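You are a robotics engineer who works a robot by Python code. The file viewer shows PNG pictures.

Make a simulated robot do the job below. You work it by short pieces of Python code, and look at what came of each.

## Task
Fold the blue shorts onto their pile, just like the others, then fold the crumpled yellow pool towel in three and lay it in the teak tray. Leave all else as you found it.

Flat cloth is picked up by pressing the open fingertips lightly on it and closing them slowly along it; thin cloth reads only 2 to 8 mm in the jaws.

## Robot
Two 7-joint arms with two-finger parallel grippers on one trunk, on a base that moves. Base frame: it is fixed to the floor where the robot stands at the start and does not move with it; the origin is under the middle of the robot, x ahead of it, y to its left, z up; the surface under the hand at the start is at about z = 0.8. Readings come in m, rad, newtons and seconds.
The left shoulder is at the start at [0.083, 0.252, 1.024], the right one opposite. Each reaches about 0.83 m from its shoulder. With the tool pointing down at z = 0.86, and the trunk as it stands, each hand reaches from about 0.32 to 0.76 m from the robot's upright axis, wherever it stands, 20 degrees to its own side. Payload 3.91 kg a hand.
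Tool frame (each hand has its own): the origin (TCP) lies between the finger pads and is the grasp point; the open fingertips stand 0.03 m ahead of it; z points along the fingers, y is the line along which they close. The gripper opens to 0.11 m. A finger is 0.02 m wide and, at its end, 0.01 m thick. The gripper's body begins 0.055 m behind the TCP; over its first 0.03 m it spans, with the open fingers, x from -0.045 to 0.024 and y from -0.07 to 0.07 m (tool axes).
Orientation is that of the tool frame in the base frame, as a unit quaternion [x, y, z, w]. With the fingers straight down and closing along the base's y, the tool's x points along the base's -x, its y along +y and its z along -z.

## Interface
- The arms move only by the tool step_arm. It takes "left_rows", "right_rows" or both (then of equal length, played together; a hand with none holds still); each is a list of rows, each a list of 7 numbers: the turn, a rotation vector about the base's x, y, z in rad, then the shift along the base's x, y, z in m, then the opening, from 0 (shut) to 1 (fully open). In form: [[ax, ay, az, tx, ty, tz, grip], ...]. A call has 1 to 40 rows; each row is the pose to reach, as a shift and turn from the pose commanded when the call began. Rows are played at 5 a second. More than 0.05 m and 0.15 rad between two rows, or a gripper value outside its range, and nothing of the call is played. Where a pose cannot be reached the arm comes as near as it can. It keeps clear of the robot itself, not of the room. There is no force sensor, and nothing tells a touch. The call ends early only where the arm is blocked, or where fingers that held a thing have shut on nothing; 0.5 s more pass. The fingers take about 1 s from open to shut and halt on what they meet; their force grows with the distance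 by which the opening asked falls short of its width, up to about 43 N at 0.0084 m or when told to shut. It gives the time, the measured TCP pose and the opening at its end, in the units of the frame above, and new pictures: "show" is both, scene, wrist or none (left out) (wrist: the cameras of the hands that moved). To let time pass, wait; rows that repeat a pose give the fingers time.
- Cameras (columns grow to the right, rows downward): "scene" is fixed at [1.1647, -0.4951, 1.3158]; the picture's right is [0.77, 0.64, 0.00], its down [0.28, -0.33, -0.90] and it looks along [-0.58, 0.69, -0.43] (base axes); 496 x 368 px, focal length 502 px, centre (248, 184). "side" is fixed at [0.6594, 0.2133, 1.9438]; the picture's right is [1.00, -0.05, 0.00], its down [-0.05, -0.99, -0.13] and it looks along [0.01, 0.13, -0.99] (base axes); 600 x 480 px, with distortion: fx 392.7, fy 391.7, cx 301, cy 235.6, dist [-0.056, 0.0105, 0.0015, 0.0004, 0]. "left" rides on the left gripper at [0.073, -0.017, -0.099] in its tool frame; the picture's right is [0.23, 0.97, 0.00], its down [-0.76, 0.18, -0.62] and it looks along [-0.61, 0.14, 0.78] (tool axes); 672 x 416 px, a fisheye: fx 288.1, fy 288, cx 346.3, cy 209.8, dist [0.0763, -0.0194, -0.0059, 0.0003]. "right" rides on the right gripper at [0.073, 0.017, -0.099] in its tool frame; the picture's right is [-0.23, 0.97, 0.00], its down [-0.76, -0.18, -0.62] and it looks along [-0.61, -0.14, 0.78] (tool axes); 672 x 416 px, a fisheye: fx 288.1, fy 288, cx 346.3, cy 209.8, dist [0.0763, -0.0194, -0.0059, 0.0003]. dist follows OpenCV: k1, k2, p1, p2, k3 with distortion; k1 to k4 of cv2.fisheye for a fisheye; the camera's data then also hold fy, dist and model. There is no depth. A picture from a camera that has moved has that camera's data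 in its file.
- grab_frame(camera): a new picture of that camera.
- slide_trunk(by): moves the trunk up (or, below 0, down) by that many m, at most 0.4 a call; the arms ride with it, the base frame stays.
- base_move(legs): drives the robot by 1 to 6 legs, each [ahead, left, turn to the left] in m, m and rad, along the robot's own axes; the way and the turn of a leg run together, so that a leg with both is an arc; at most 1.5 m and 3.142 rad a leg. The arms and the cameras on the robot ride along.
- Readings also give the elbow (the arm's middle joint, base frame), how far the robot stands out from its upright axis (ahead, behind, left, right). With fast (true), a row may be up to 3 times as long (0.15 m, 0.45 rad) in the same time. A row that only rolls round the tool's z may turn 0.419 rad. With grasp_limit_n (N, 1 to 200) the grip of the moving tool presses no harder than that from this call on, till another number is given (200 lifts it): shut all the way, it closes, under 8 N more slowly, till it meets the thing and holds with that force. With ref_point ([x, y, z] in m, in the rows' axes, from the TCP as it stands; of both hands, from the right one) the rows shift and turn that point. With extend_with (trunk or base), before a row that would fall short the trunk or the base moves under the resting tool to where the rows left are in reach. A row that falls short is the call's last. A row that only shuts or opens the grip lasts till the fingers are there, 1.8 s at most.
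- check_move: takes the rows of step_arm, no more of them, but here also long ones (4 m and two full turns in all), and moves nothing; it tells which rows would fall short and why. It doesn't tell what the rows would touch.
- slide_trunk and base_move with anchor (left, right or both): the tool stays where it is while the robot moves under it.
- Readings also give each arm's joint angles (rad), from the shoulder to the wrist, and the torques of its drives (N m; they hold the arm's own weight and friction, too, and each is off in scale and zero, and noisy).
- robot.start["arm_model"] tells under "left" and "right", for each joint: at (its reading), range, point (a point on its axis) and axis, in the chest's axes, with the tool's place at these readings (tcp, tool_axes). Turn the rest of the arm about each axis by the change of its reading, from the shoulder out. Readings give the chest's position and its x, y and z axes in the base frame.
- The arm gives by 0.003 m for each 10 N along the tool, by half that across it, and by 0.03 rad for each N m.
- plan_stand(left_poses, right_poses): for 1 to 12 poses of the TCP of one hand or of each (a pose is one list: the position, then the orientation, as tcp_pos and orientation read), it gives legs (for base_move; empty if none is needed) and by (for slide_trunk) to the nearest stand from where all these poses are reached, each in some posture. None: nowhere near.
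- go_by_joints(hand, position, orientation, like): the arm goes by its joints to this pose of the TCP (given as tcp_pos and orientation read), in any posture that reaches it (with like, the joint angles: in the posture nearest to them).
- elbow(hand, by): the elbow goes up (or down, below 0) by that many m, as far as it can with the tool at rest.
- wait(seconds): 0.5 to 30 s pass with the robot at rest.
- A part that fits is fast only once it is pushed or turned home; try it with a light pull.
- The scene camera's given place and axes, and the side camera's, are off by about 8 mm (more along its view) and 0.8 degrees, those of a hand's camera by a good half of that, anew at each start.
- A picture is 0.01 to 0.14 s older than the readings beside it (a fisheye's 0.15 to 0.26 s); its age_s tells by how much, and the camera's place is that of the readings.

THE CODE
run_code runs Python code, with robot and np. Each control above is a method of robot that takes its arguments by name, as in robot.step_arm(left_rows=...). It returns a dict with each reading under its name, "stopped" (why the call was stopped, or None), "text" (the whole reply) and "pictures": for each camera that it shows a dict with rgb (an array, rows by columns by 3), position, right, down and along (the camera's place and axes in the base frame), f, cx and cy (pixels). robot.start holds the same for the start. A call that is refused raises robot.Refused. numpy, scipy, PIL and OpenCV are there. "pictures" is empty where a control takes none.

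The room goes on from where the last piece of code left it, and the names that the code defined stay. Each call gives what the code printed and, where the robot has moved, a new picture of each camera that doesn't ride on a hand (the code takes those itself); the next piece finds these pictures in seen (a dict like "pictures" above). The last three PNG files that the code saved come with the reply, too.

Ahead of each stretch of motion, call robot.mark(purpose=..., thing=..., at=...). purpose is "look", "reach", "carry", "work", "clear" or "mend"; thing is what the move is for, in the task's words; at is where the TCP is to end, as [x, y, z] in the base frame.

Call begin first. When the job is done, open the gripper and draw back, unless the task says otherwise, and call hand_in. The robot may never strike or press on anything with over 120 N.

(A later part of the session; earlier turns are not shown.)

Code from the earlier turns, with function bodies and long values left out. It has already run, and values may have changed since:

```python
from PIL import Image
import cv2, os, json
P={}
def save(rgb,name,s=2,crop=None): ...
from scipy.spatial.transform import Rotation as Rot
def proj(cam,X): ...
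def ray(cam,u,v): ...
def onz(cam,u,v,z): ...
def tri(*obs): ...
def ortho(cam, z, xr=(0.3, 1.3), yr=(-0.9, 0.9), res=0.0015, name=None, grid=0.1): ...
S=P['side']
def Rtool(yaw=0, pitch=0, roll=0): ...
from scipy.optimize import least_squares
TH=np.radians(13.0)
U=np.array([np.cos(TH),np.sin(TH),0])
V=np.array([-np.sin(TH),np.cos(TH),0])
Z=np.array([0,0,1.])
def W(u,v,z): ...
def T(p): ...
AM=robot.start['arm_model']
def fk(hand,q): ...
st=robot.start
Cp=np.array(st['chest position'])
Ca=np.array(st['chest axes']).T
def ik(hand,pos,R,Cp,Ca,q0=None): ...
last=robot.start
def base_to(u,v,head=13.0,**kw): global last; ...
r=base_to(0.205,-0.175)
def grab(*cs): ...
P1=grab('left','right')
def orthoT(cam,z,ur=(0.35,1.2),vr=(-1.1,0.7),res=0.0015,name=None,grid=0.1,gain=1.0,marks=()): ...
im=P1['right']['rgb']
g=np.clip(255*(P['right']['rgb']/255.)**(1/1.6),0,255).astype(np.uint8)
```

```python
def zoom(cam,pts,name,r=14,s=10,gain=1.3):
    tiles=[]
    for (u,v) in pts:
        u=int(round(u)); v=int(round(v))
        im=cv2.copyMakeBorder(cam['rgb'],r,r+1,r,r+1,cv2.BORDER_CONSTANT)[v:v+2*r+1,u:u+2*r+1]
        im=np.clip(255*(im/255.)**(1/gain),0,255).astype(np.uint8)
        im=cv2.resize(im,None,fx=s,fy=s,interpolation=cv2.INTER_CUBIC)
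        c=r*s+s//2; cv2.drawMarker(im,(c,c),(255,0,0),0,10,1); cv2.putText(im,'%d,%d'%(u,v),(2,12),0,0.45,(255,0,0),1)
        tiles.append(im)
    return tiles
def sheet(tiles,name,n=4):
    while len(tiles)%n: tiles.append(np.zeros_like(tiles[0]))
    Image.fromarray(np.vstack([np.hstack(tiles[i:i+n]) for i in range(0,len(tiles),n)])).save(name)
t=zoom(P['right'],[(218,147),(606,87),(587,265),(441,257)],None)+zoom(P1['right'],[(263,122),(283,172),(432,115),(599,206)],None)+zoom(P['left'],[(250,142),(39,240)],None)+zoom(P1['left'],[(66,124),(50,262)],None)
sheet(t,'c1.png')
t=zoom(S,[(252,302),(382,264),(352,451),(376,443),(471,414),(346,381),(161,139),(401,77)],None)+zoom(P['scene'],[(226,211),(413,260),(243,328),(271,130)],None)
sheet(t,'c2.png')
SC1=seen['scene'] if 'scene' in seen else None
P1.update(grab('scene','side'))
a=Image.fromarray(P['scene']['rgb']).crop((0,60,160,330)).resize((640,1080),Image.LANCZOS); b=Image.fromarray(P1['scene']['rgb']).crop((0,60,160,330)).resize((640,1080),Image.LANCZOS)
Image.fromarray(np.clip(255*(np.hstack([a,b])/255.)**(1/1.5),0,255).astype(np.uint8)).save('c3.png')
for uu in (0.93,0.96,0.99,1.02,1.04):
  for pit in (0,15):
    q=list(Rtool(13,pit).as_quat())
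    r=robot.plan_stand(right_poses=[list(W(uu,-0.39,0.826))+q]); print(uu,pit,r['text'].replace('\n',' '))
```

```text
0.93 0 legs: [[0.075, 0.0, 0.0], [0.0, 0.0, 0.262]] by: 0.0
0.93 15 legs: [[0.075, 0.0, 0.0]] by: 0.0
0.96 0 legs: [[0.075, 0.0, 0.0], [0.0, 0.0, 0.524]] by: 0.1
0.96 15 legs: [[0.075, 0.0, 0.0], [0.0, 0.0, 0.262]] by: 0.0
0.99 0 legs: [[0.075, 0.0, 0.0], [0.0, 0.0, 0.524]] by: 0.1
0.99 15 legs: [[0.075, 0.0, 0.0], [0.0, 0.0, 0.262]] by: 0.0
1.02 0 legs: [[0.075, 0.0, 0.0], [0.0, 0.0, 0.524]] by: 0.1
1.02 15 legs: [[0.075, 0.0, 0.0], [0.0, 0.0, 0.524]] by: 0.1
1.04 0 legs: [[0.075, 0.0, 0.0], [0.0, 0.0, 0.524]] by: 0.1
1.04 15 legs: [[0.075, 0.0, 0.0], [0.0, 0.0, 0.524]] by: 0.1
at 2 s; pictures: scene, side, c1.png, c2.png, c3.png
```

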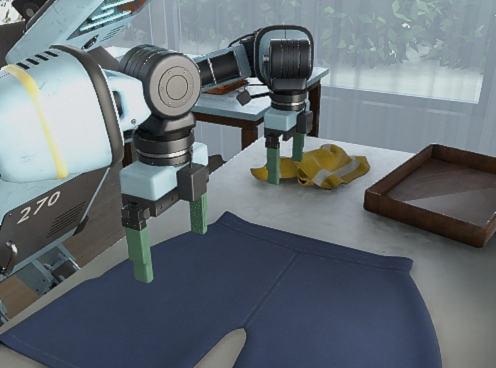

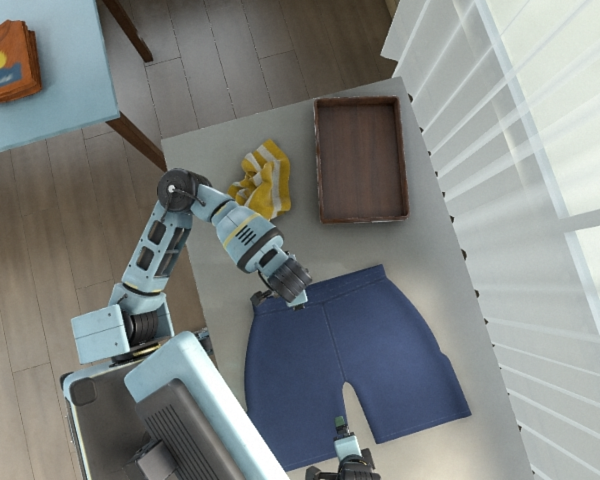

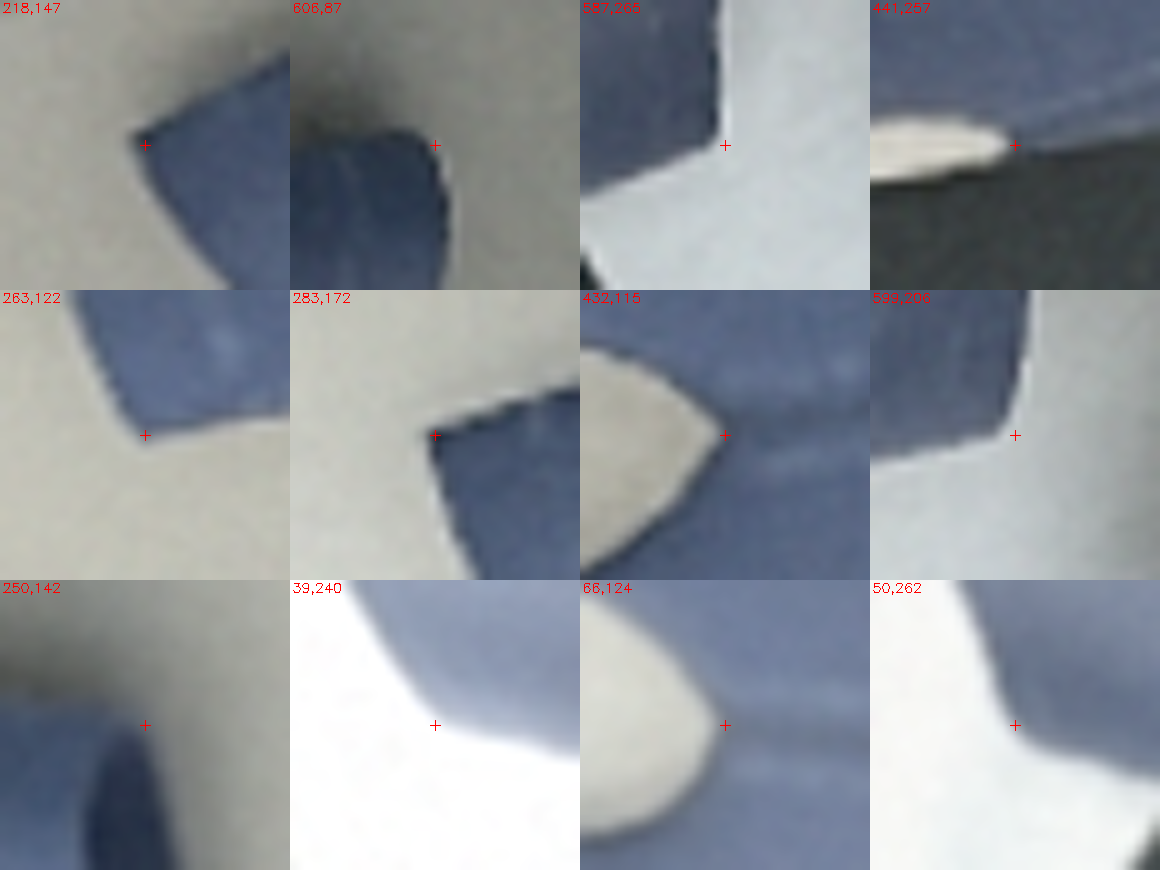

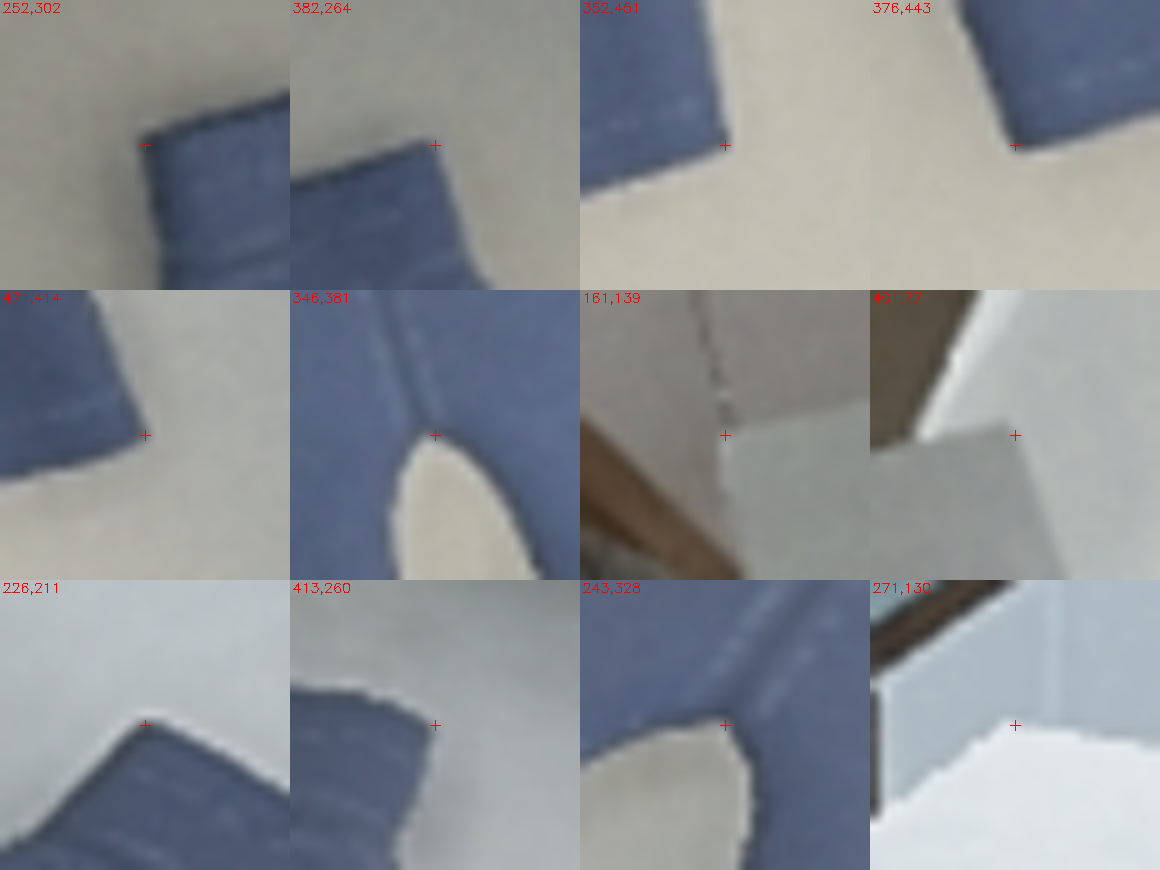

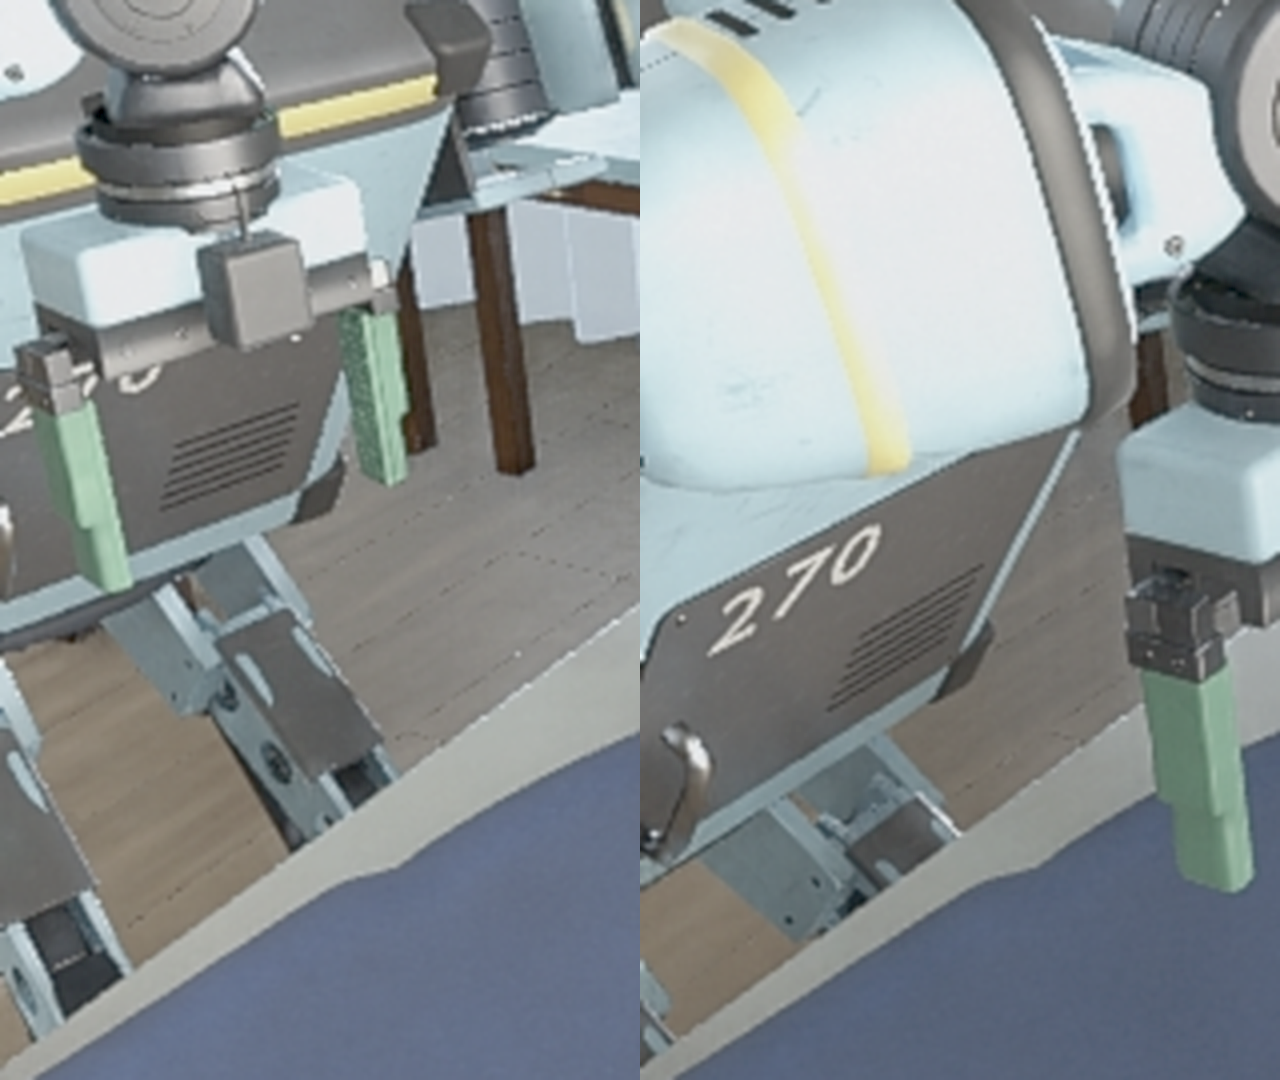

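```python
OBS=[] # (camname, cam, point, u, v)
def add(cn,cam,**k):
    for n,uv in k.items(): OBS.append((cn,cam,n,uv[0],uv[1]))
add('right',P['right'],hn=(216.5,146.3),wn=(606,86),wf=(586.2,264.8),cr=(440.7,257.3))
add('right',P1['right'],hni=(262.6,122.5),hfi=(282.3,171.8),cr=(431.8,115),wf=(598,205.8))
add('left',P['left'],wn=(249.5,141),hni=(39.2,240.5))
add('left',P1['left'],cr=(65.5,123.8),hf=(50.5,263.5))
add('side',S,wn=(251.5,301),wf=(381.7,263.5),hni=(352.3,451.3),hfi=(376.2,443.8),hf=(471.2,414.2),cr=(345.5,380.7),tl=(160.5,138.5))
add('scene',P['scene'],wn=(226,210.5),wf=(412.8,260),cr=(242.8,327.5),tl=(270,129.5))
CORR={c:np.zeros(6) for c in ('left','right','side','scene')}
def fix(cn,cam,c=None):
    c=CORR[cn] if c is None else c
    A=np.array([cam['right'],cam['down'],cam['along']]).T
    A2=A@Rot.from_rotvec(c[:3]).as_matrix()
    o=dict(cam); o['position']=cam['position']+A@c[3:]; o['right'],o['down'],o['along']=A2.T
    return o
def bundle(flat=None):
    names=sorted({o[2] for o in OBS}); cs=list(CORR)
    X0=[]
    for n in names:
        ob=[(o[1],o[3],o[4]) for o in OBS if o[2]==n]
        X0.append(tri(*ob)[0] if len(ob)>1 else onz(*ob[0],0.8))
    def f(x):
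        C={c:x[6*i:6*i+6] for i,c in enumerate(cs)}; X=dict(zip(names,x[24:-1].reshape(-1,3))); r=[]
        for cn,cam,n,u,v in OBS: r+=list((proj(fix(cn,cam,C[cn]),X[n])-[u,v])/(1.2 if cn in('left','right') else 0.7))
        for c in cs:
            k=0.55 if c in('left','right') else 1
            r+=list(C[c][:3]/(0.010*k))+list(C[c][3:]/(np.array([.005,.005,.008])*k))
        for n,(h,s) in (flat or {}).items(): r.append((X[n][2]-x[-1]-h)/s)
        return np.array(r)
    s=least_squares(f,np.r_[np.zeros(24),np.ravel(X0),0.8])
    for i,c in enumerate(cs): CORR[c]=s.x[6*i:6*i+6]
    print('table z',s.x[-1],'cost',s.cost, 'rms',np.sqrt(np.mean(s.fun[:2*len(OBS)]**2)))
    return dict(zip(names,s.x[24:-1].reshape(-1,3)))
FL=dict(hn=(.003,.003),hf=(.003,.003),hni=(.002,.002),hfi=(.002,.002),cr=(.002,.002),wn=(.007,.003),wf=(.007,.003),tl=(0,.001))
X=bundle(FL)
for n in X: print(n,T(X[n]))
print(CORR)
# trunk points, from two base poses seen by the scene camera
def tobase(cam,st):
    Ca=np.array(st['chest axes']); h=np.arctan2(-Ca[1][0],Ca[1][1]); Rz=Rot.from_euler('z',-h).as_matrix(); b=np.r_[st['robot x, y, heading'][:2],0]
    o=dict(cam); o['position']=Rz@(cam['position']-b)
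    for k in('right','down','along'): o[k]=Rz@cam[k]
    return o
c0=tobase(fix('scene',P['scene']),robot.start); c1=tobase(fix('scene',P['scene']),last)
for a,b in [((74.4,160.6),(85.4,200.9)),((40.1,187.1),(47.1,237.4)),((73.9,190.4),(75.1,234.6)),((85.5,174),(88,215))]: print(tri((c0,*a),(c1,*b)))
```

```text
table z 0.8027044893669326 cost 11.508207696204902 rms 0.4667222898991212
cr [ 0.7495 -0.2424  0.8036]
hf [ 1.065  -0.4293  0.8074]
hfi [ 0.7832 -0.4308  0.8045]
hn [ 0.4313 -0.435   0.8057]
hni [ 0.7145 -0.431   0.8054]
tl [0.4042 0.591  0.8024]
wf [0.9409 0.0478 0.81  ]
wn [0.5525 0.0478 0.8117]
{'left': array([ 0.0024,  0.0044,  0.0032,  0.0004, -0.0001,  0.002 ]), 'right': array([ 0.002 ,  0.0045, -0.0017,  0.0028, -0.0007, -0.0035]), 'side': array([-0.0125,  0.008 , -0.0085,  0.0009,  0.0017, -0.0002]), 'scene': array([ 0.004 , -0.0064, -0.0041, -0.0044,  0.0022, -0.0136])}
(array([0.0745, 0.0978, 0.8269]), [0.0004, 0.0004])
(array([0.0384, 0.0145, 0.7716]), [0.0004, 0.0004])
(array([-0.008 ,  0.1278,  0.7048]), [0.0001, 0.0001])
(array([0.011 , 0.1588, 0.7483]), [0.0012, 0.0012])
at 2 s; pictures: none, as the robot has not moved
```

```python
from scipy.interpolate import PchipInterpolator
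ZT=0.8027
def RT(roll=0,pitch=0,lean=0,yaw=0):
    # table-frame orientation: roll about the vertical first; then lean (fingers toward +v); pitch (fingers toward +u); then yaw of the whole
    R0=Rot.from_matrix(np.array([[-1,0,0],[0,1,0],[0,0,-1.]]))
    return Rot.from_euler('z',13+yaw,degrees=True)*Rot.from_euler('y',-pitch,degrees=True)*Rot.from_euler('x',lean,degrees=True)*Rot.from_euler('z',roll,degrees=True)*R0
def pose(k):
    # key: u,v,h (fingertip midpoint, h over the table), roll,pitch,lean,yaw, opening in m
    R=RT(*k[3:7]); return W(k[0],k[1],ZT+k[2])-0.03*R.as_matrix()[:,2],R,k[7]
def chest_at(u,v,head=0):
    Rz=Rot.from_euler('z',13+head,degrees=True).as_matrix()
    return W(u,v,0)+Rz@Cp, Rz@Ca
def trace(hand,keys,stand,q0,n=6,show=True):
    c,a=chest_at(*stand); q=np.array(q0); keys=np.array(keys,float)
    for i in range(len(keys)):
        for s in (np.linspace(0,1,n+1)[1:] if i else [1]):
            k=keys[i] if i==0 else keys[i-1]*(1-s)+keys[i]*s
            p,R,_=pose(k); q,e,er=ik(hand,p,R,c,a,q)
        if show: print(hand,keys[i][:7],'q',q.round(2),'err %.3f %.3f'%(e,er),'elbow',T(c+a@fk(hand,q)[2][3]).round(2))
    return q
qL=last['left_joint angles']; qR=last['right_joint angles']
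S1=(0.10,-0.12); S2=(0.28,-0.12)
qL=trace('left',[[.57,.13,.12,0,0,0,0,.11],[.57,.028,.05,90,0,0,0,.05],[.57,.028,0,90,0,0,0,.05],[.658,.028,.115,90,0,0,0,0]],S1,qL)
qR=trace('right',[[.59,-.29,.18,0,0,0,0,.11],[.45,-.41,.05,-90,0,0,0,.05],[.45,-.41,0,-90,0,0,0,.05],[.658,-.41,.228,-90,5,0,0,0]],S1,qR)
qL=trace('left',[[.838,.028,.115,90,0,0,0,0],[.905,.028,.015,90,-10,0,0,0],[.96,.028,.03,90,0,0,0,0],[.80,-.2,.06,180,20,0,0,0],[.775,-.22,0,180,20,0,0,0]],S2,qL)
qR=trace('right',[[.838,-.41,.228,-90,5,0,0,0],[1.02,-.41,.015,-90,15,0,0,0],[1.075,-.41,.03,-90,28,0,0,0],[1.0,-.22,.06,-180,15,0,0,0],[1.0,-.22,0,-180,15,0,0,0]],S2,qR)
Sf=fix('side',S)
orthoT(Sf,ZT+0.004,ur=(0.38,1.12),vr=(-0.5,0.15),res=0.0008,name='o1.png',grid=0.05)
```

```text
left [0.57 0.13 0.12 0.   0.   0.   0.  ] q [ 2.48  0.93 -1.58  1.97 -1.31  1.71 -2.08] err 0.000 0.000 elbow [0.4  0.38 1.09]
left [ 0.57   0.028  0.05  90.     0.     0.     0.   ] q [ 2.43  0.66 -1.74  1.97 -1.38  1.49 -0.29] err 0.000 0.000 elbow [0.46 0.31 1.09]
left [ 0.57   0.028  0.    90.     0.     0.     0.   ] q [ 2.35  0.66 -1.79  1.99 -1.48  1.41 -0.27] err 0.000 0.000 elbow [0.46 0.31 1.07]
left [ 0.658  0.028  0.115 90.     0.     0.     0.   ] q [ 2.49  0.53 -1.68  1.55 -1.3   1.62 -0.55] err 0.000 0.000 elbow [0.47 0.27 1.11]
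right [ 0.59 -0.29  0.18  0.    0.    0.    0.  ] q [ 2.64  0.66 -1.64  1.77 -1.17  1.71 -2.01] err 0.000 0.000 elbow [ 0.44 -0.55  1.15]
right [  0.45  -0.41   0.05 -90.     0.     0.     0.  ] q [ 2.65  1.26 -1.9   2.45 -1.38  1.55 -0.41] err 0.000 0.000 elbow [ 0.3  -0.68  1.07]
right [  0.45  -0.41   0.   -90.     0.     0.     0.  ] q [ 2.54  1.26 -1.98  2.47 -1.55  1.45 -0.39] err 0.000 0.000 elbow [ 0.31 -0.68  1.06]
right [  0.658  -0.41    0.228 -90.      5.      0.      0.   ] q [ 2.76  0.78 -1.76  1.5  -1.23  1.76 -0.86] err 0.000 0.000 elbow [ 0.4  -0.59  1.16]
left [ 0.838  0.028  0.115 90.     0.     0.     0.   ] q [ 2.49  0.53 -1.68  1.55 -1.3   1.62 -0.55] err 0.000 0.000 elbow [0.65 0.27 1.11]
left [  0.905   0.028   0.015  90.    -10.      0.      0.   ] q [ 2.27  0.3  -1.75  1.01 -1.3   1.63 -0.87] err 0.000 0.000 elbow [0.69 0.2  1.05]
left [ 0.96   0.028  0.03  90.     0.     0.     0.   ] q [ 2.29  0.24 -1.75  0.87 -1.38  1.53 -0.96] err 0.000 0.000 elbow [0.69 0.18 1.06]
left [  0.8   -0.2    0.06 180.    20.     0.     0.  ] q [ 2.48 -0.   -1.77  1.58 -1.61  1.37  1.59] err 0.000 0.000 elbow [0.68 0.1  1.12]
left [  0.775  -0.22    0.    180.     20.      0.      0.   ] q [ 2.4  -0.08 -1.84  1.61 -1.7   1.32  1.72] err 0.000 0.000 elbow [0.69 0.08 1.09]
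right [  0.838  -0.41    0.228 -90.      5.      0.      0.   ] q [ 2.76  0.78 -1.76  1.5  -1.23  1.76 -0.86] err 0.000 0.000 elbow [ 0.58 -0.59  1.16]
right [  1.02   -0.41    0.015 -90.     15.      0.      0.   ] q [ 2.3   0.49 -1.84  0.91 -1.46  1.23 -1.15] err 0.000 0.000 elbow [ 0.67 -0.5   1.05]
right [  1.075  -0.41    0.03  -90.     28.      0.      0.   ] q [ 2.28  0.45 -1.84  0.83 -1.55  1.02 -1.15] err 0.000 0.000 elbow [ 0.67 -0.49  1.05]
right [   1.     -0.22    0.06 -180.     15.      0.      0.  ] q [ 2.38  0.16 -1.85  0.91 -1.43  1.31  0.73] err 0.000 0.000 elbow [ 0.69 -0.4   1.08]
right [   1.     -0.22    0.   -180.     15.      0.      0.  ] q [ 2.29  0.17 -1.89  0.93 -1.48  1.22  0.77] err 0.000 0.000 elbow [ 0.69 -0.4   1.06]
at 2 s; pictures: o1.png
```

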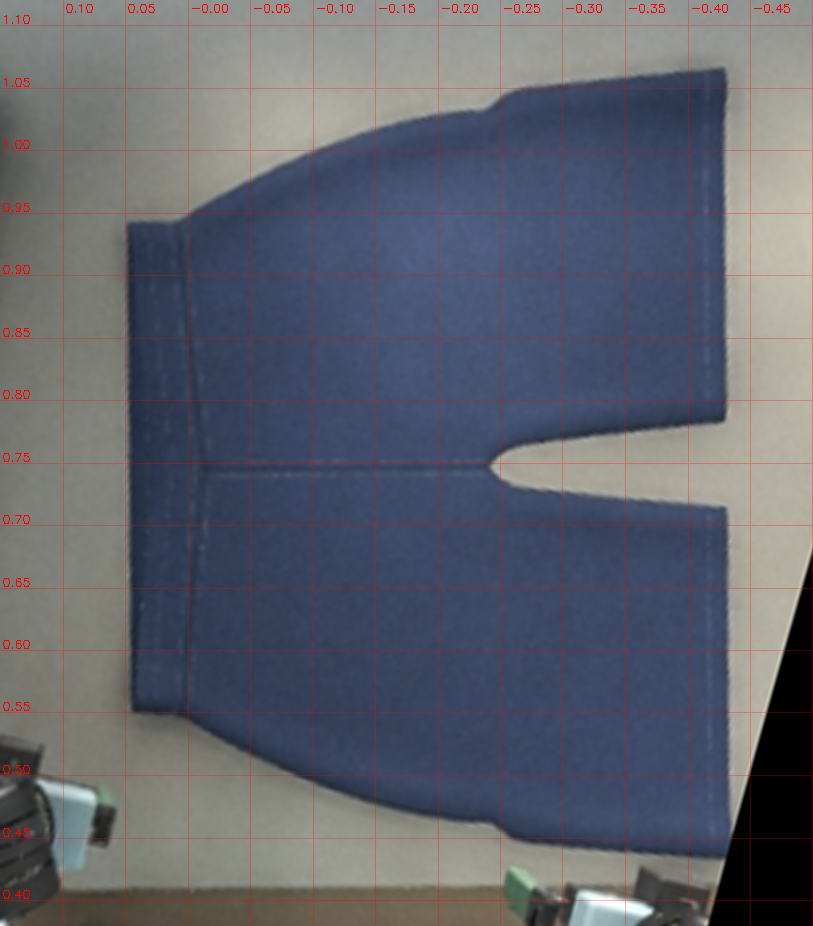

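```python
CMD={}; KEY={}
def sync(h,key=None):
    # after a base or trunk move: take the commanded pose from the reading
    p=np.array(last[h+'_tcp_pos']); R=Rot.from_quat(last[h+'_orientation']); CMD[h]=(p,R)
    k=np.array(KEY[h] if key is None else key,float)
    k[:3]=T(p+0.03*R.as_matrix()[:,2])-[0,0,ZT]
    s=least_squares(lambda a:np.r_[(RT(a[0],a[1],a[2],k[6])*R.inv()).as_rotvec(),1e-6*(a-k[3:6])],k[3:6]); k[3:6]=s.x
    KEY[h]=k
def build(h,keys,ts,ease=True):
    K=np.array([KEY[h]]+[list(k) for k in keys],float); t=np.r_[0,ts].astype(float); n=int(t[-1])
    if ease:
        from scipy.interpolate import CubicHermiteSpline
        d=PchipInterpolator(t,K).derivative()(t); sl=np.diff(K,axis=0)/np.diff(t)[:,None]; d[0]=0.4*sl[0]; d[-1]=0.3*sl[-1]
        f=CubicHermiteSpline(t,K,d); ks=f(np.arange(1,n+1))
    else: ks=np.array([[np.interp(i,t,K[:,j]) for j in range(8)] for i in range(1,n+1)])
    return ks
def rows_of(h,ks):
    p0,R0=CMD[h]; rows=[]; pp,Rp=p0,R0; mx=[0,0]
    for k in ks:
        p,R,g=pose(k); rows.append([float(a) for a in np.r_[(R*R0.inv()).as_rotvec(),p-p0,np.clip(g/0.11,0,1)]])
        mx=[max(mx[0],np.linalg.norm(p-pp)),max(mx[1],(R*Rp.inv()).magnitude())]; pp,Rp=p,R
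    return rows,mx
def status(r=None):
    r=r or last
    for h in('left','right'):
        p=np.array(r[h+'_tcp_pos']); R=Rot.from_quat(r[h+'_orientation']); tip=T(p+0.03*R.as_matrix()[:,2])-[0,0,ZT]
        print(h,'tip',tip,'w',r[h+'_grip_width'],'dR %.3f'%(R*CMD[h][1].inv()).magnitude(),'dp',(T(p-CMD[h][0])*1000).round(1),'q',np.round(r[h+'_joint angles'],2),'tq',r[h+'_joint torques'])
    print('t',r['time'],'stopped',r['stopped'],'base',T(np.r_[r['robot x, y, heading'][:2],0])[:2],'chest',T(r['chest position']),'trunk',r['trunk travel left (down, up)'])
def play(L=None,R=None,dry=False,**kw):
    global last
    args={}
    for h,ks in(('left',L),('right',R)):
        if ks is not None:
            args[h+'_rows'],mx=rows_of(h,ks)
            if dry or mx[0]>0.05 or mx[1]>0.15: print(h,'rows',len(ks),'max step %.3f m %.3f rad'%tuple(mx))
    if dry:
        r=robot.check_move(**args); print(r['text']); return r
    last=robot.step_arm(**args,**kw)
    for h,ks in(('left',L),('right',R)):
        if ks is not None: KEY[h]=np.array(ks[-1]); CMD[h]=pose(ks[-1])[:2]
    if last['stopped']: print('STOPPED',last['text'])
    status(); return last
def go(L=None,R=None,ts=None,ease=True,**kw):
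    return play(build('left',L,ts,ease) if L is not None else None,build('right',R,ts,ease) if R is not None else None,**kw)
def mark(purpose,thing,k): robot.mark(purpose=purpose,thing=thing,at=[round(float(a),4) for a in pose(k)[0]])
def G(*cs): return {c:fix(c,v) for c,v in grab(*cs).items()}
kL=[.5635,.025,.045,90,0,0,0,.045]; kR=[.4475,-.407,.045,-90,0,0,0,.045]
mark('reach','blue shorts',kR)
r=base_to(0.085,-0.12); print(r['stopped'])
sync('left',[0,0,0,0,0,0,0,.11]); sync('right',[0,0,0,0,0,0,0,.11]); print(KEY)
c=go([kL],[kR],[14],dry=True)
```

```text
leg [-0.12181654336784019, 0.05435092345105345, -0.01310719724073714]
None
{'left': array([ 0.5578,  0.1227,  0.1223, -0.0291,  0.2536,  0.2016,  0.    ,
        0.11  ]), 'right': array([ 0.5729, -0.2885,  0.1778, -0.826 ,  0.1138, -0.0138,  0.    ,
        0.11  ])}
left rows 14 max step 0.012 m 0.148 rad
right rows 14 max step 0.021 m 0.147 rad
every row is in reach
at 4 s; pictures: scene, side
```

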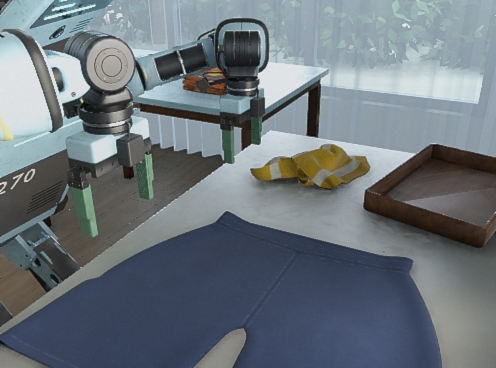

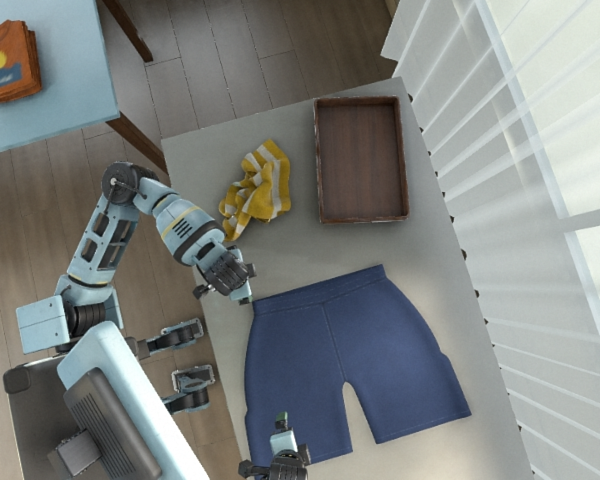

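```python
def heading():
    a=np.array(last['chest axes']); return np.arctan2(-a[1][0],a[1][1])
def base_to(u,v,head=13.0,**kw):
    global last
    x,y,_=last['robot x, y, heading']; h=heading(); tgt=W(u,v,0); dth=np.radians(head)-h
    if abs(dth)<0.012: dth=0.0
    d=tgt[:2]-np.array([x,y]); a=-(h+dth/2); c,s=np.cos(a),np.sin(a)
    k=1 if abs(dth)<1e-6 else (dth/2)/np.sin(dth/2)
    leg=[float(k*(c*d[0]-s*d[1])),float(k*(s*d[0]+c*d[1])),float(dth)]
    print('leg',leg)
    last=robot.base_move(legs=[leg],**kw)
    if last['stopped']: print('STOPPED',last['text'])
    for hh in('left','right'): sync(hh)
    return last
P2=grab('left','right')
kL[2]=kR[2]=0.03
go([kL],[kR],[15])
P3=grab('left','right','scene','side')
def dots(cam,pts,name,s=2,gain=1.3):
    im=np.clip(255*(cam['rgb']/255.)**(1/gain),0,255).astype(np.uint8); im=cv2.resize(im,None,fx=s,fy=s,interpolation=cv2.INTER_CUBIC)
    for p in pts:
        uv=(proj(cam,np.array(p))+0.5)*s-0.5; cv2.circle(im,(int(uv[0]),int(uv[1])),4,(255,0,0),1)
    Image.fromarray(im).save(name)
def tips(h,w=None):
    p,R=np.array(last[h+'_tcp_pos']),Rot.from_quat(last[h+'_orientation']); w=last[h+'_grip_width'] if w is None else w
    return [p+R.apply([x,s*w/2,0.03]) for x in(-.01,.01) for s in(-1,1)]
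for h,nm in(('left','wn'),('right','hn')):
    t=tips(h); dots(fix(h,P3[h]),t+[np.r_[a[:2],ZT] for a in t]+[X[nm]],h+'.png')
```

```text
left tip [0.5636 0.0249 0.0296] w 0.0441 dR 0.003 dp [ 0.1 -0.2 -0.4] q [ 2.39  0.66 -1.74  1.95 -1.43  1.47 -0.29] tq [12.54, -0.8, 9.13, -1.45, 0.03, -0.03, 0.0]
right tip [ 0.4476 -0.4066  0.0295] w 0.0441 dR 0.004 dp [ 0.   0.4 -0.5] q [ 2.59  1.21 -1.93  2.41 -1.45  1.49 -0.41] tq [9.23, -3.92, 6.83, -1.4, -0.13, -0.17, 0.34]
t 7.5 stopped None base [ 0.0833 -0.1208] chest [ 0.1508 -0.1211  1.035 ] trunk [-0.284, 0.23]
at 8 s; pictures: scene, side, left.png, right.png
```

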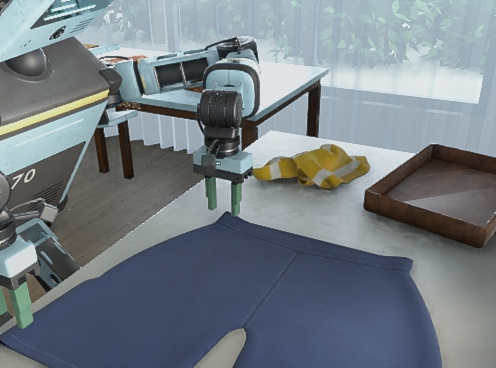

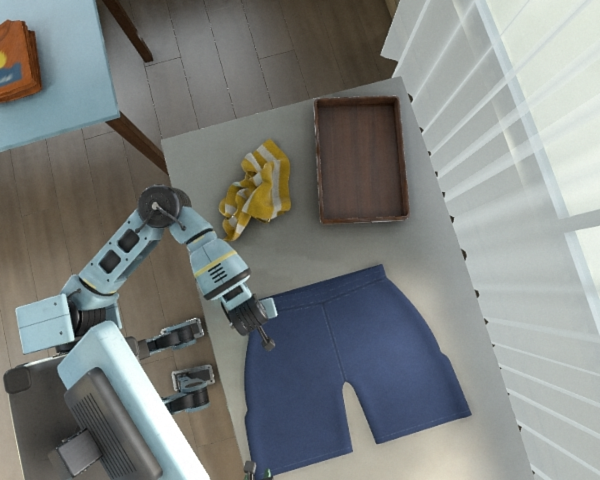

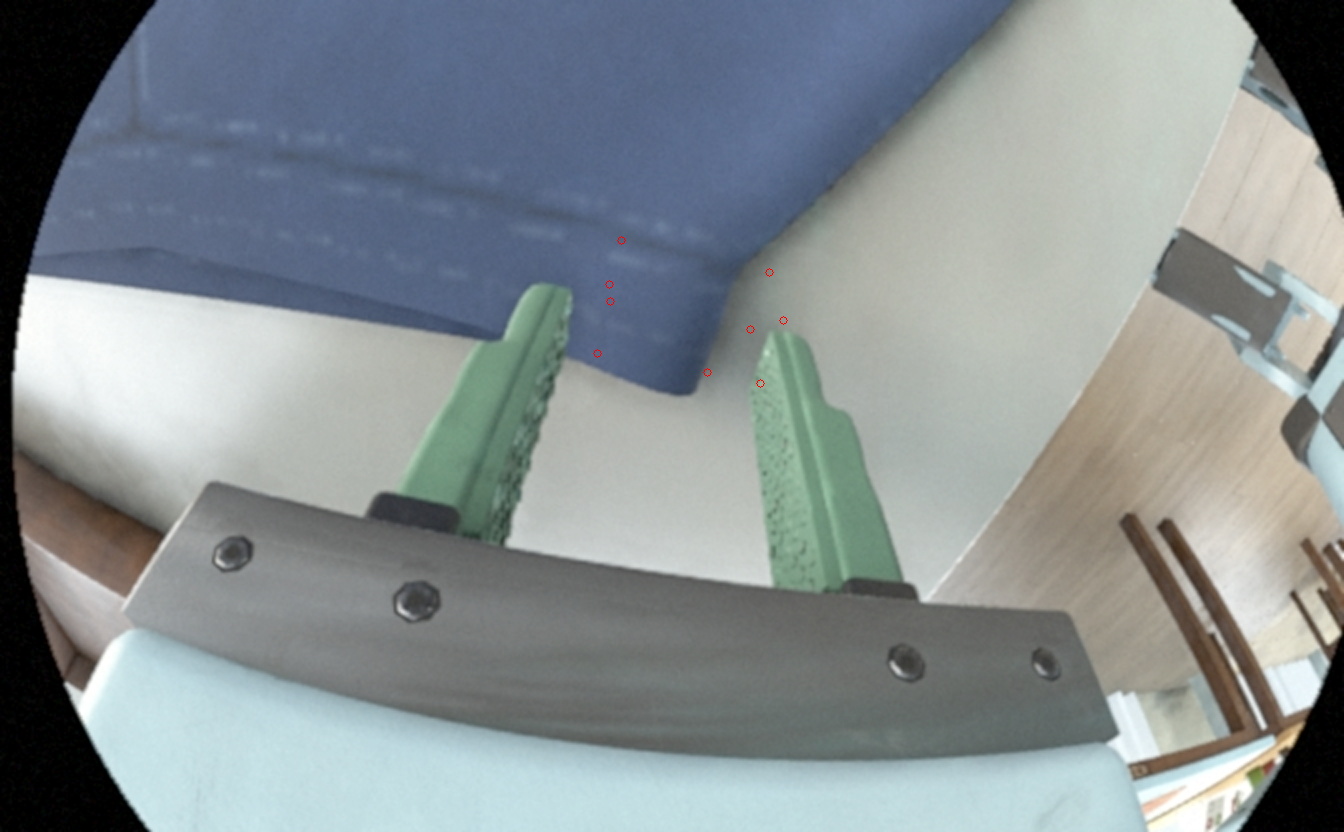

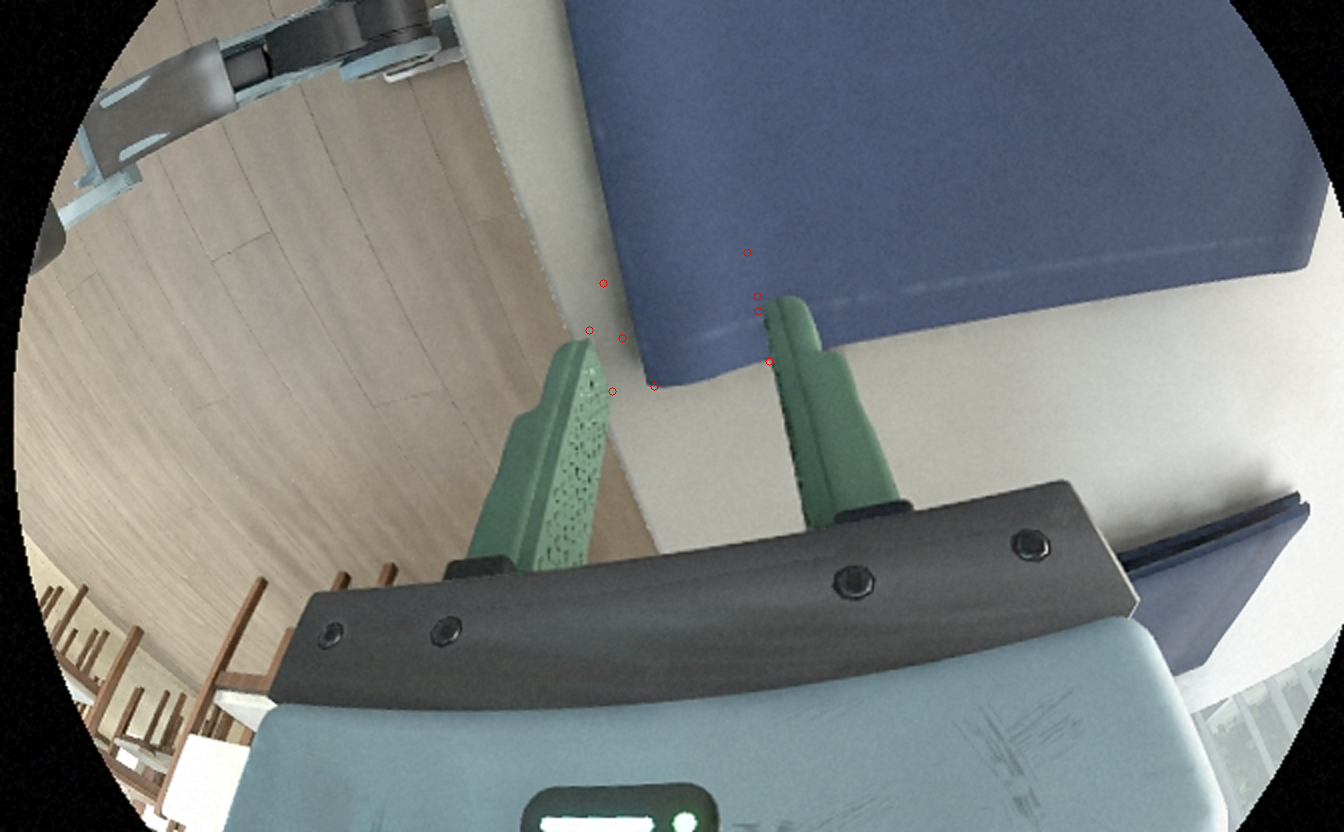

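```python
t=zoom(P['left'],[(221,134),(445,179)],None)+zoom(P['right'],[(447,138),(239,183)],None)+zoom(P3['left'],[(285,145),(386,167)],None)+zoom(P3['right'],[(384,150),(294,170)],None)
t+=zoom(P3['left'],[(347,196),(67,65),(76,124)],None)+zoom(P3['right'],[(324,192),(653,134)],None)
for h,n in(('left','cr'),('right','hni'),('right','cr')):
    t+=zoom(P2[h],[proj(fix(h,P2[h]),X[n])],None)
sheet(t,'c1.png')
save(P2['right']['rgb'],'right.png',2); save(P2['left']['rgb'],'left.png',2)
```

```text
at 8 s; pictures: c1.png, right.png, left.png
```

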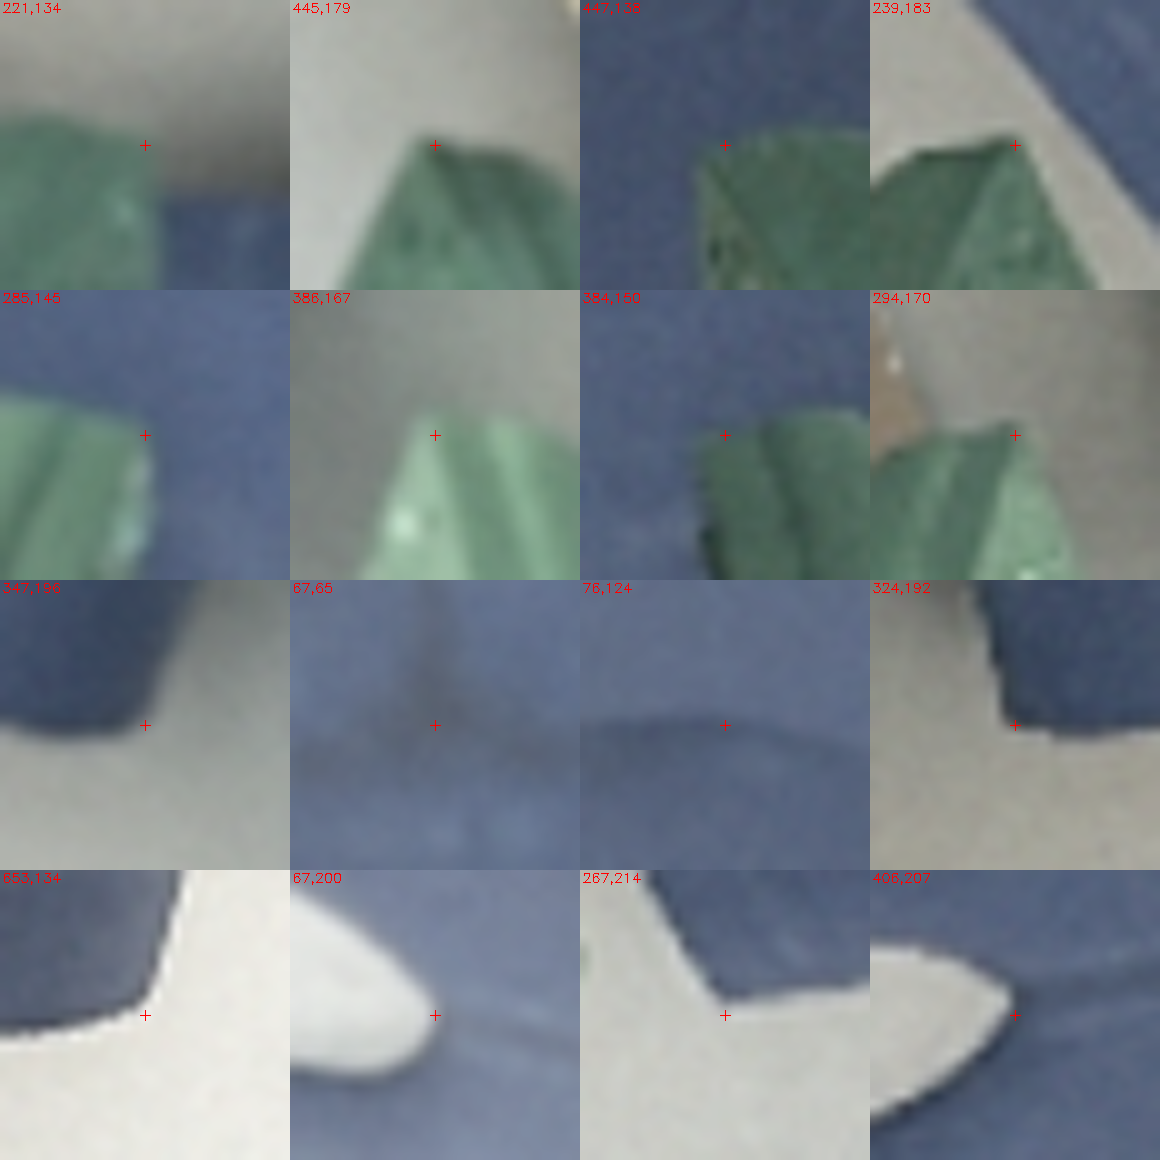

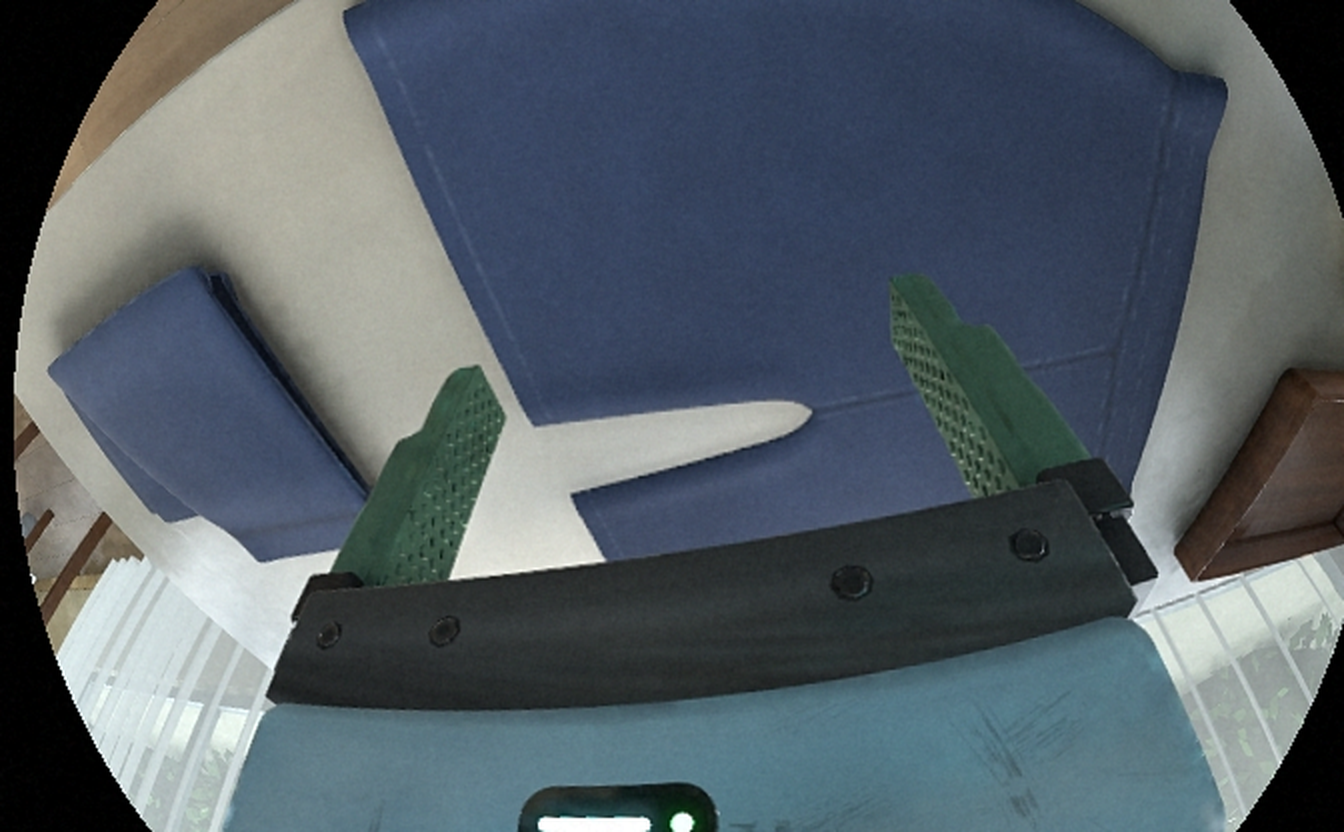

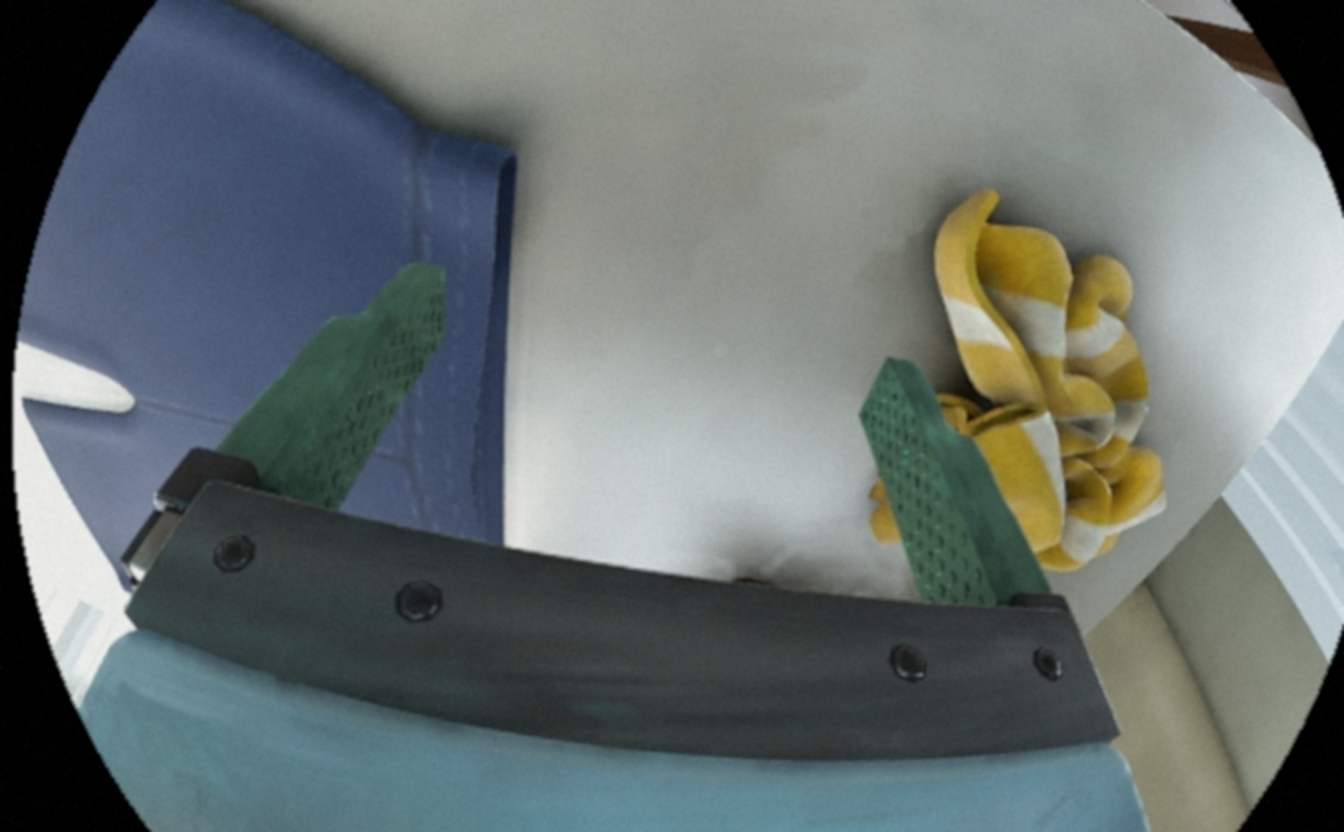

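```python
add('right',P2['right'],hni=(266.8,212.7),cr=(406,205.3),hn=(171.2,5.5),hfi=(285.2,246.8),wn=(613,39.5),pwo=(129.5,280.5),pho=(83.5,261),pfo=(23.5,185.5),pfi=(97,132.5))
add('left',P2['left'],cr=(67.3,200),wn=(257.5,75.5),hfi=(11,199.5))
add('right',P3['right'],hn=(323,192),hni=(653.2,133),pwi=(654.5,252))
add('left',P3['left'],wn=(346.5,196.5))
add('right',P1['right'],pwo=(100.5,228),pwi=(183,207.3),pho=(53,207),pfi=(81,26.5))
add('right',P['right'],pfo=(105.5,280.7),pfi=(175,244.5))
# tool-frame points
def toolcam(cam,st,h):
    R=Rot.from_quat(st[h+'_orientation']).inv(); o=dict(cam); o['position']=R.apply(cam['position']-np.array(st[h+'_tcp_pos']))
    for k in('right','down','along'): o[k]=R.apply(cam[k])
    return o
TC={h:toolcam(P[h],robot.start,h) for h in('left','right')}
TOBS=[('left','tip',-1,.1101,221.5,133.5),('left','tip',1,.1101,443.7,177.8),('right','tip',1,.1101,444.3,138.5),('right','tip',-1,.1101,239,181.8),
('left','tip',-1,.0441,285,144),('left','tip',1,.0441,384.5,165),('right','tip',1,.0441,381,150),('right','tip',-1,.0441,294.5,168.5),
('left','s1',-1,0,116.5,276.3),('left','s2',-1,0,209,300.3),('left','s2',1,0,453.5,331),('left','s1',1,0,523,331.3),
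('right','s1',-1,0,164.5,317),('right','s2',-1,0,222,315.3),('right','s2',1,0,425.7,291),('right','s1',1,0,514.7,272.2)]
def bundle2(flat):
    names=sorted({o[2] for o in OBS}); cs=list(CORR); X0=[]
    for n in names:
        ob=[(o[1],o[3],o[4]) for o in OBS if o[2]==n]
        X0.append(tri(*ob)[0] if len(ob)>1 else onz(*ob[0],0.8))
    def f(x,parts=False):
        C={c:x[6*i:6*i+6] for i,c in enumerate(cs)}; tp=x[24:33]; X=dict(zip(names,x[33:-1].reshape(-1,3))); r=[]
        for cn,cam,n,u,v in OBS:
            sg=np.hypot(0.8,0.002*288/np.linalg.norm(X[n]-cam['position'])) if cn in('left','right') else 0.7
            r+=list((proj(fix(cn,cam,C[cn]),X[n])-[u,v])/sg)
        r2=[]
        for h,n,s,w,u,v in TOBS:
            p={'tip':[tp[0],s*(w/2+tp[1]),tp[2]],'s1':[tp[3],s*tp[4],tp[5]],'s2':[tp[6],s*tp[7],tp[8]]}[n]
            r2+=list((proj(fix(h,TC[h],C[h]),np.array(p))-[u,v])/1.0)
        if parts: return np.array(r).reshape(-1,2),np.array(r2).reshape(-1,2)
        r+=r2+[(tp[0]-.01)/.002,tp[1]/.001,(tp[2]-.03)/.001]
        for c in cs:
            k=0.8 if c in('left','right') else 1
            r+=list(C[c][:3]/(0.010*k))+list(C[c][3:]/(np.array([.005,.005,.008])*k))
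        for n,(h,s) in flat.items(): r.append((X[n][2]-x[-1]-h)/s)
        return np.array(r)
    s=least_squares(f,np.r_[np.zeros(24),.01,0,.03,.02,.05,-.06,.02,.03,-.06,np.ravel(X0),0.8],loss='soft_l1')
    for i,c in enumerate(cs): CORR[c]=s.x[6*i:6*i+6]
    a,b=f(s.x,True); print('table z',s.x[-1],'rms',a.std(),b.std(),'tool pts',s.x[24:33]); print([(o[0],o[2],e.round(1)) for o,e in zip(OBS,a) if abs(e).max()>1.8])
    return dict(zip(names,s.x[33:-1].reshape(-1,3)))
X=bundle2(FL)
for n in X: print(n,T(X[n]))
print(CORR)
```

```text
table z 0.8005965696889115 rms 0.5128687152955687 0.7258211926606124 tool pts [ 0.0095  0.0015  0.03    0.0221  0.0467 -0.0648  0.0228  0.0253 -0.0653]
[('side', 'wn', array([-0.1, -2.2]))]
cr [ 0.7475 -0.2405  0.8012]
hf [ 1.0649 -0.4298  0.8043]
hfi [ 0.7823 -0.4307  0.802 ]
hn [ 0.4277 -0.434   0.8043]
hni [ 0.7121 -0.4313  0.8028]
pfi [ 0.5172 -0.6002  0.8221]
pfo [ 0.5206 -0.8767  0.821 ]
pho [ 0.72   -0.878   0.8181]
pwi [ 0.7886 -0.5846  0.8204]
pwo [ 0.7876 -0.7786  0.8213]
tl [0.4007 0.6001 0.8005]
wf [0.9414 0.0517 0.8085]
wn [0.5499 0.0531 0.8108]
{'left': array([ 0.0087, -0.0043,  0.0031,  0.0073, -0.0015,  0.0058]), 'right': array([ 0.0085,  0.0102, -0.0001,  0.0003, -0.0006, -0.0052]), 'side': array([-0.0105,  0.0062, -0.0072,  0.0005,  0.0003, -0.0066]), 'scene': array([ 0.0043, -0.0051, -0.003 , -0.0058,  0.0008, -0.0185])}
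at 8 s; pictures: none, as the robot has not moved
```

```python
for h in KEY: KEY[h][2]+=ZT-0.8006
ZT=0.8006
def force(h,a,b):
    # force on the tool estimated from the change of torques between readings a and b (table axes)
    q=b[h+'_joint angles']; Ca_=np.array(b['chest axes']).T; J=[]
    p0=fk(h,q)[0]
    for i in range(7):
        qq=np.array(q,float); qq[i]+=1e-4; J.append(Ca_@(fk(h,qq)[0]-p0)/1e-4)
    dt=np.array(b[h+'_joint torques'])-np.array(a[h+'_joint torques'])
    return T(np.linalg.lstsq(np.array(J),-dt,rcond=None)[0]).round(1)
r0=last
kL=[.5625,.029,-.001,90,0,0,0,.045]; kR=[.443,-.410,-.001,-90,0,0,0,.045]
mark('reach','blue shorts',kR)
r1=go([kL],[kR],[5])
print(force('left',r0,r1),force('right',r0,r1))
def hands(gain=1.3,crop=None,s=2):
    g=G('left','right')
    for h in g: save(np.clip(255*(g[h]['rgb']/255.)**(1/gain),0,255).astype(np.uint8),h+'.png',s,crop)
    return g
g=hands(crop=(200,60,500,300),s=3)
```

```text
left tip [0.5629 0.0279 0.0031] w 0.0441 dR 0.009 dp [ 0.1 -1.   4.1] q [ 2.33  0.67 -1.77  1.97 -1.5   1.43 -0.29] tq [10.65, 0.7, 5.74, -0.54, 0.01, 0.28, 0.02]
right tip [ 0.4438 -0.4095  0.0014] w 0.0441 dR 0.015 dp [0.3 0.4 2.4] q [ 2.52  1.23 -1.96  2.44 -1.56  1.44 -0.4 ] tq [7.25, -2.26, 4.47, -0.07, 0.11, 0.03, 0.41]
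t 8.9 stopped None base [ 0.0832 -0.1209] chest [ 0.1501 -0.1212  1.0352] trunk [-0.284, 0.23]
[ 2.7 -4.8  4.8] [4.9 3.4 4.2]
at 9 s; pictures: scene, side, left.png, right.png
```

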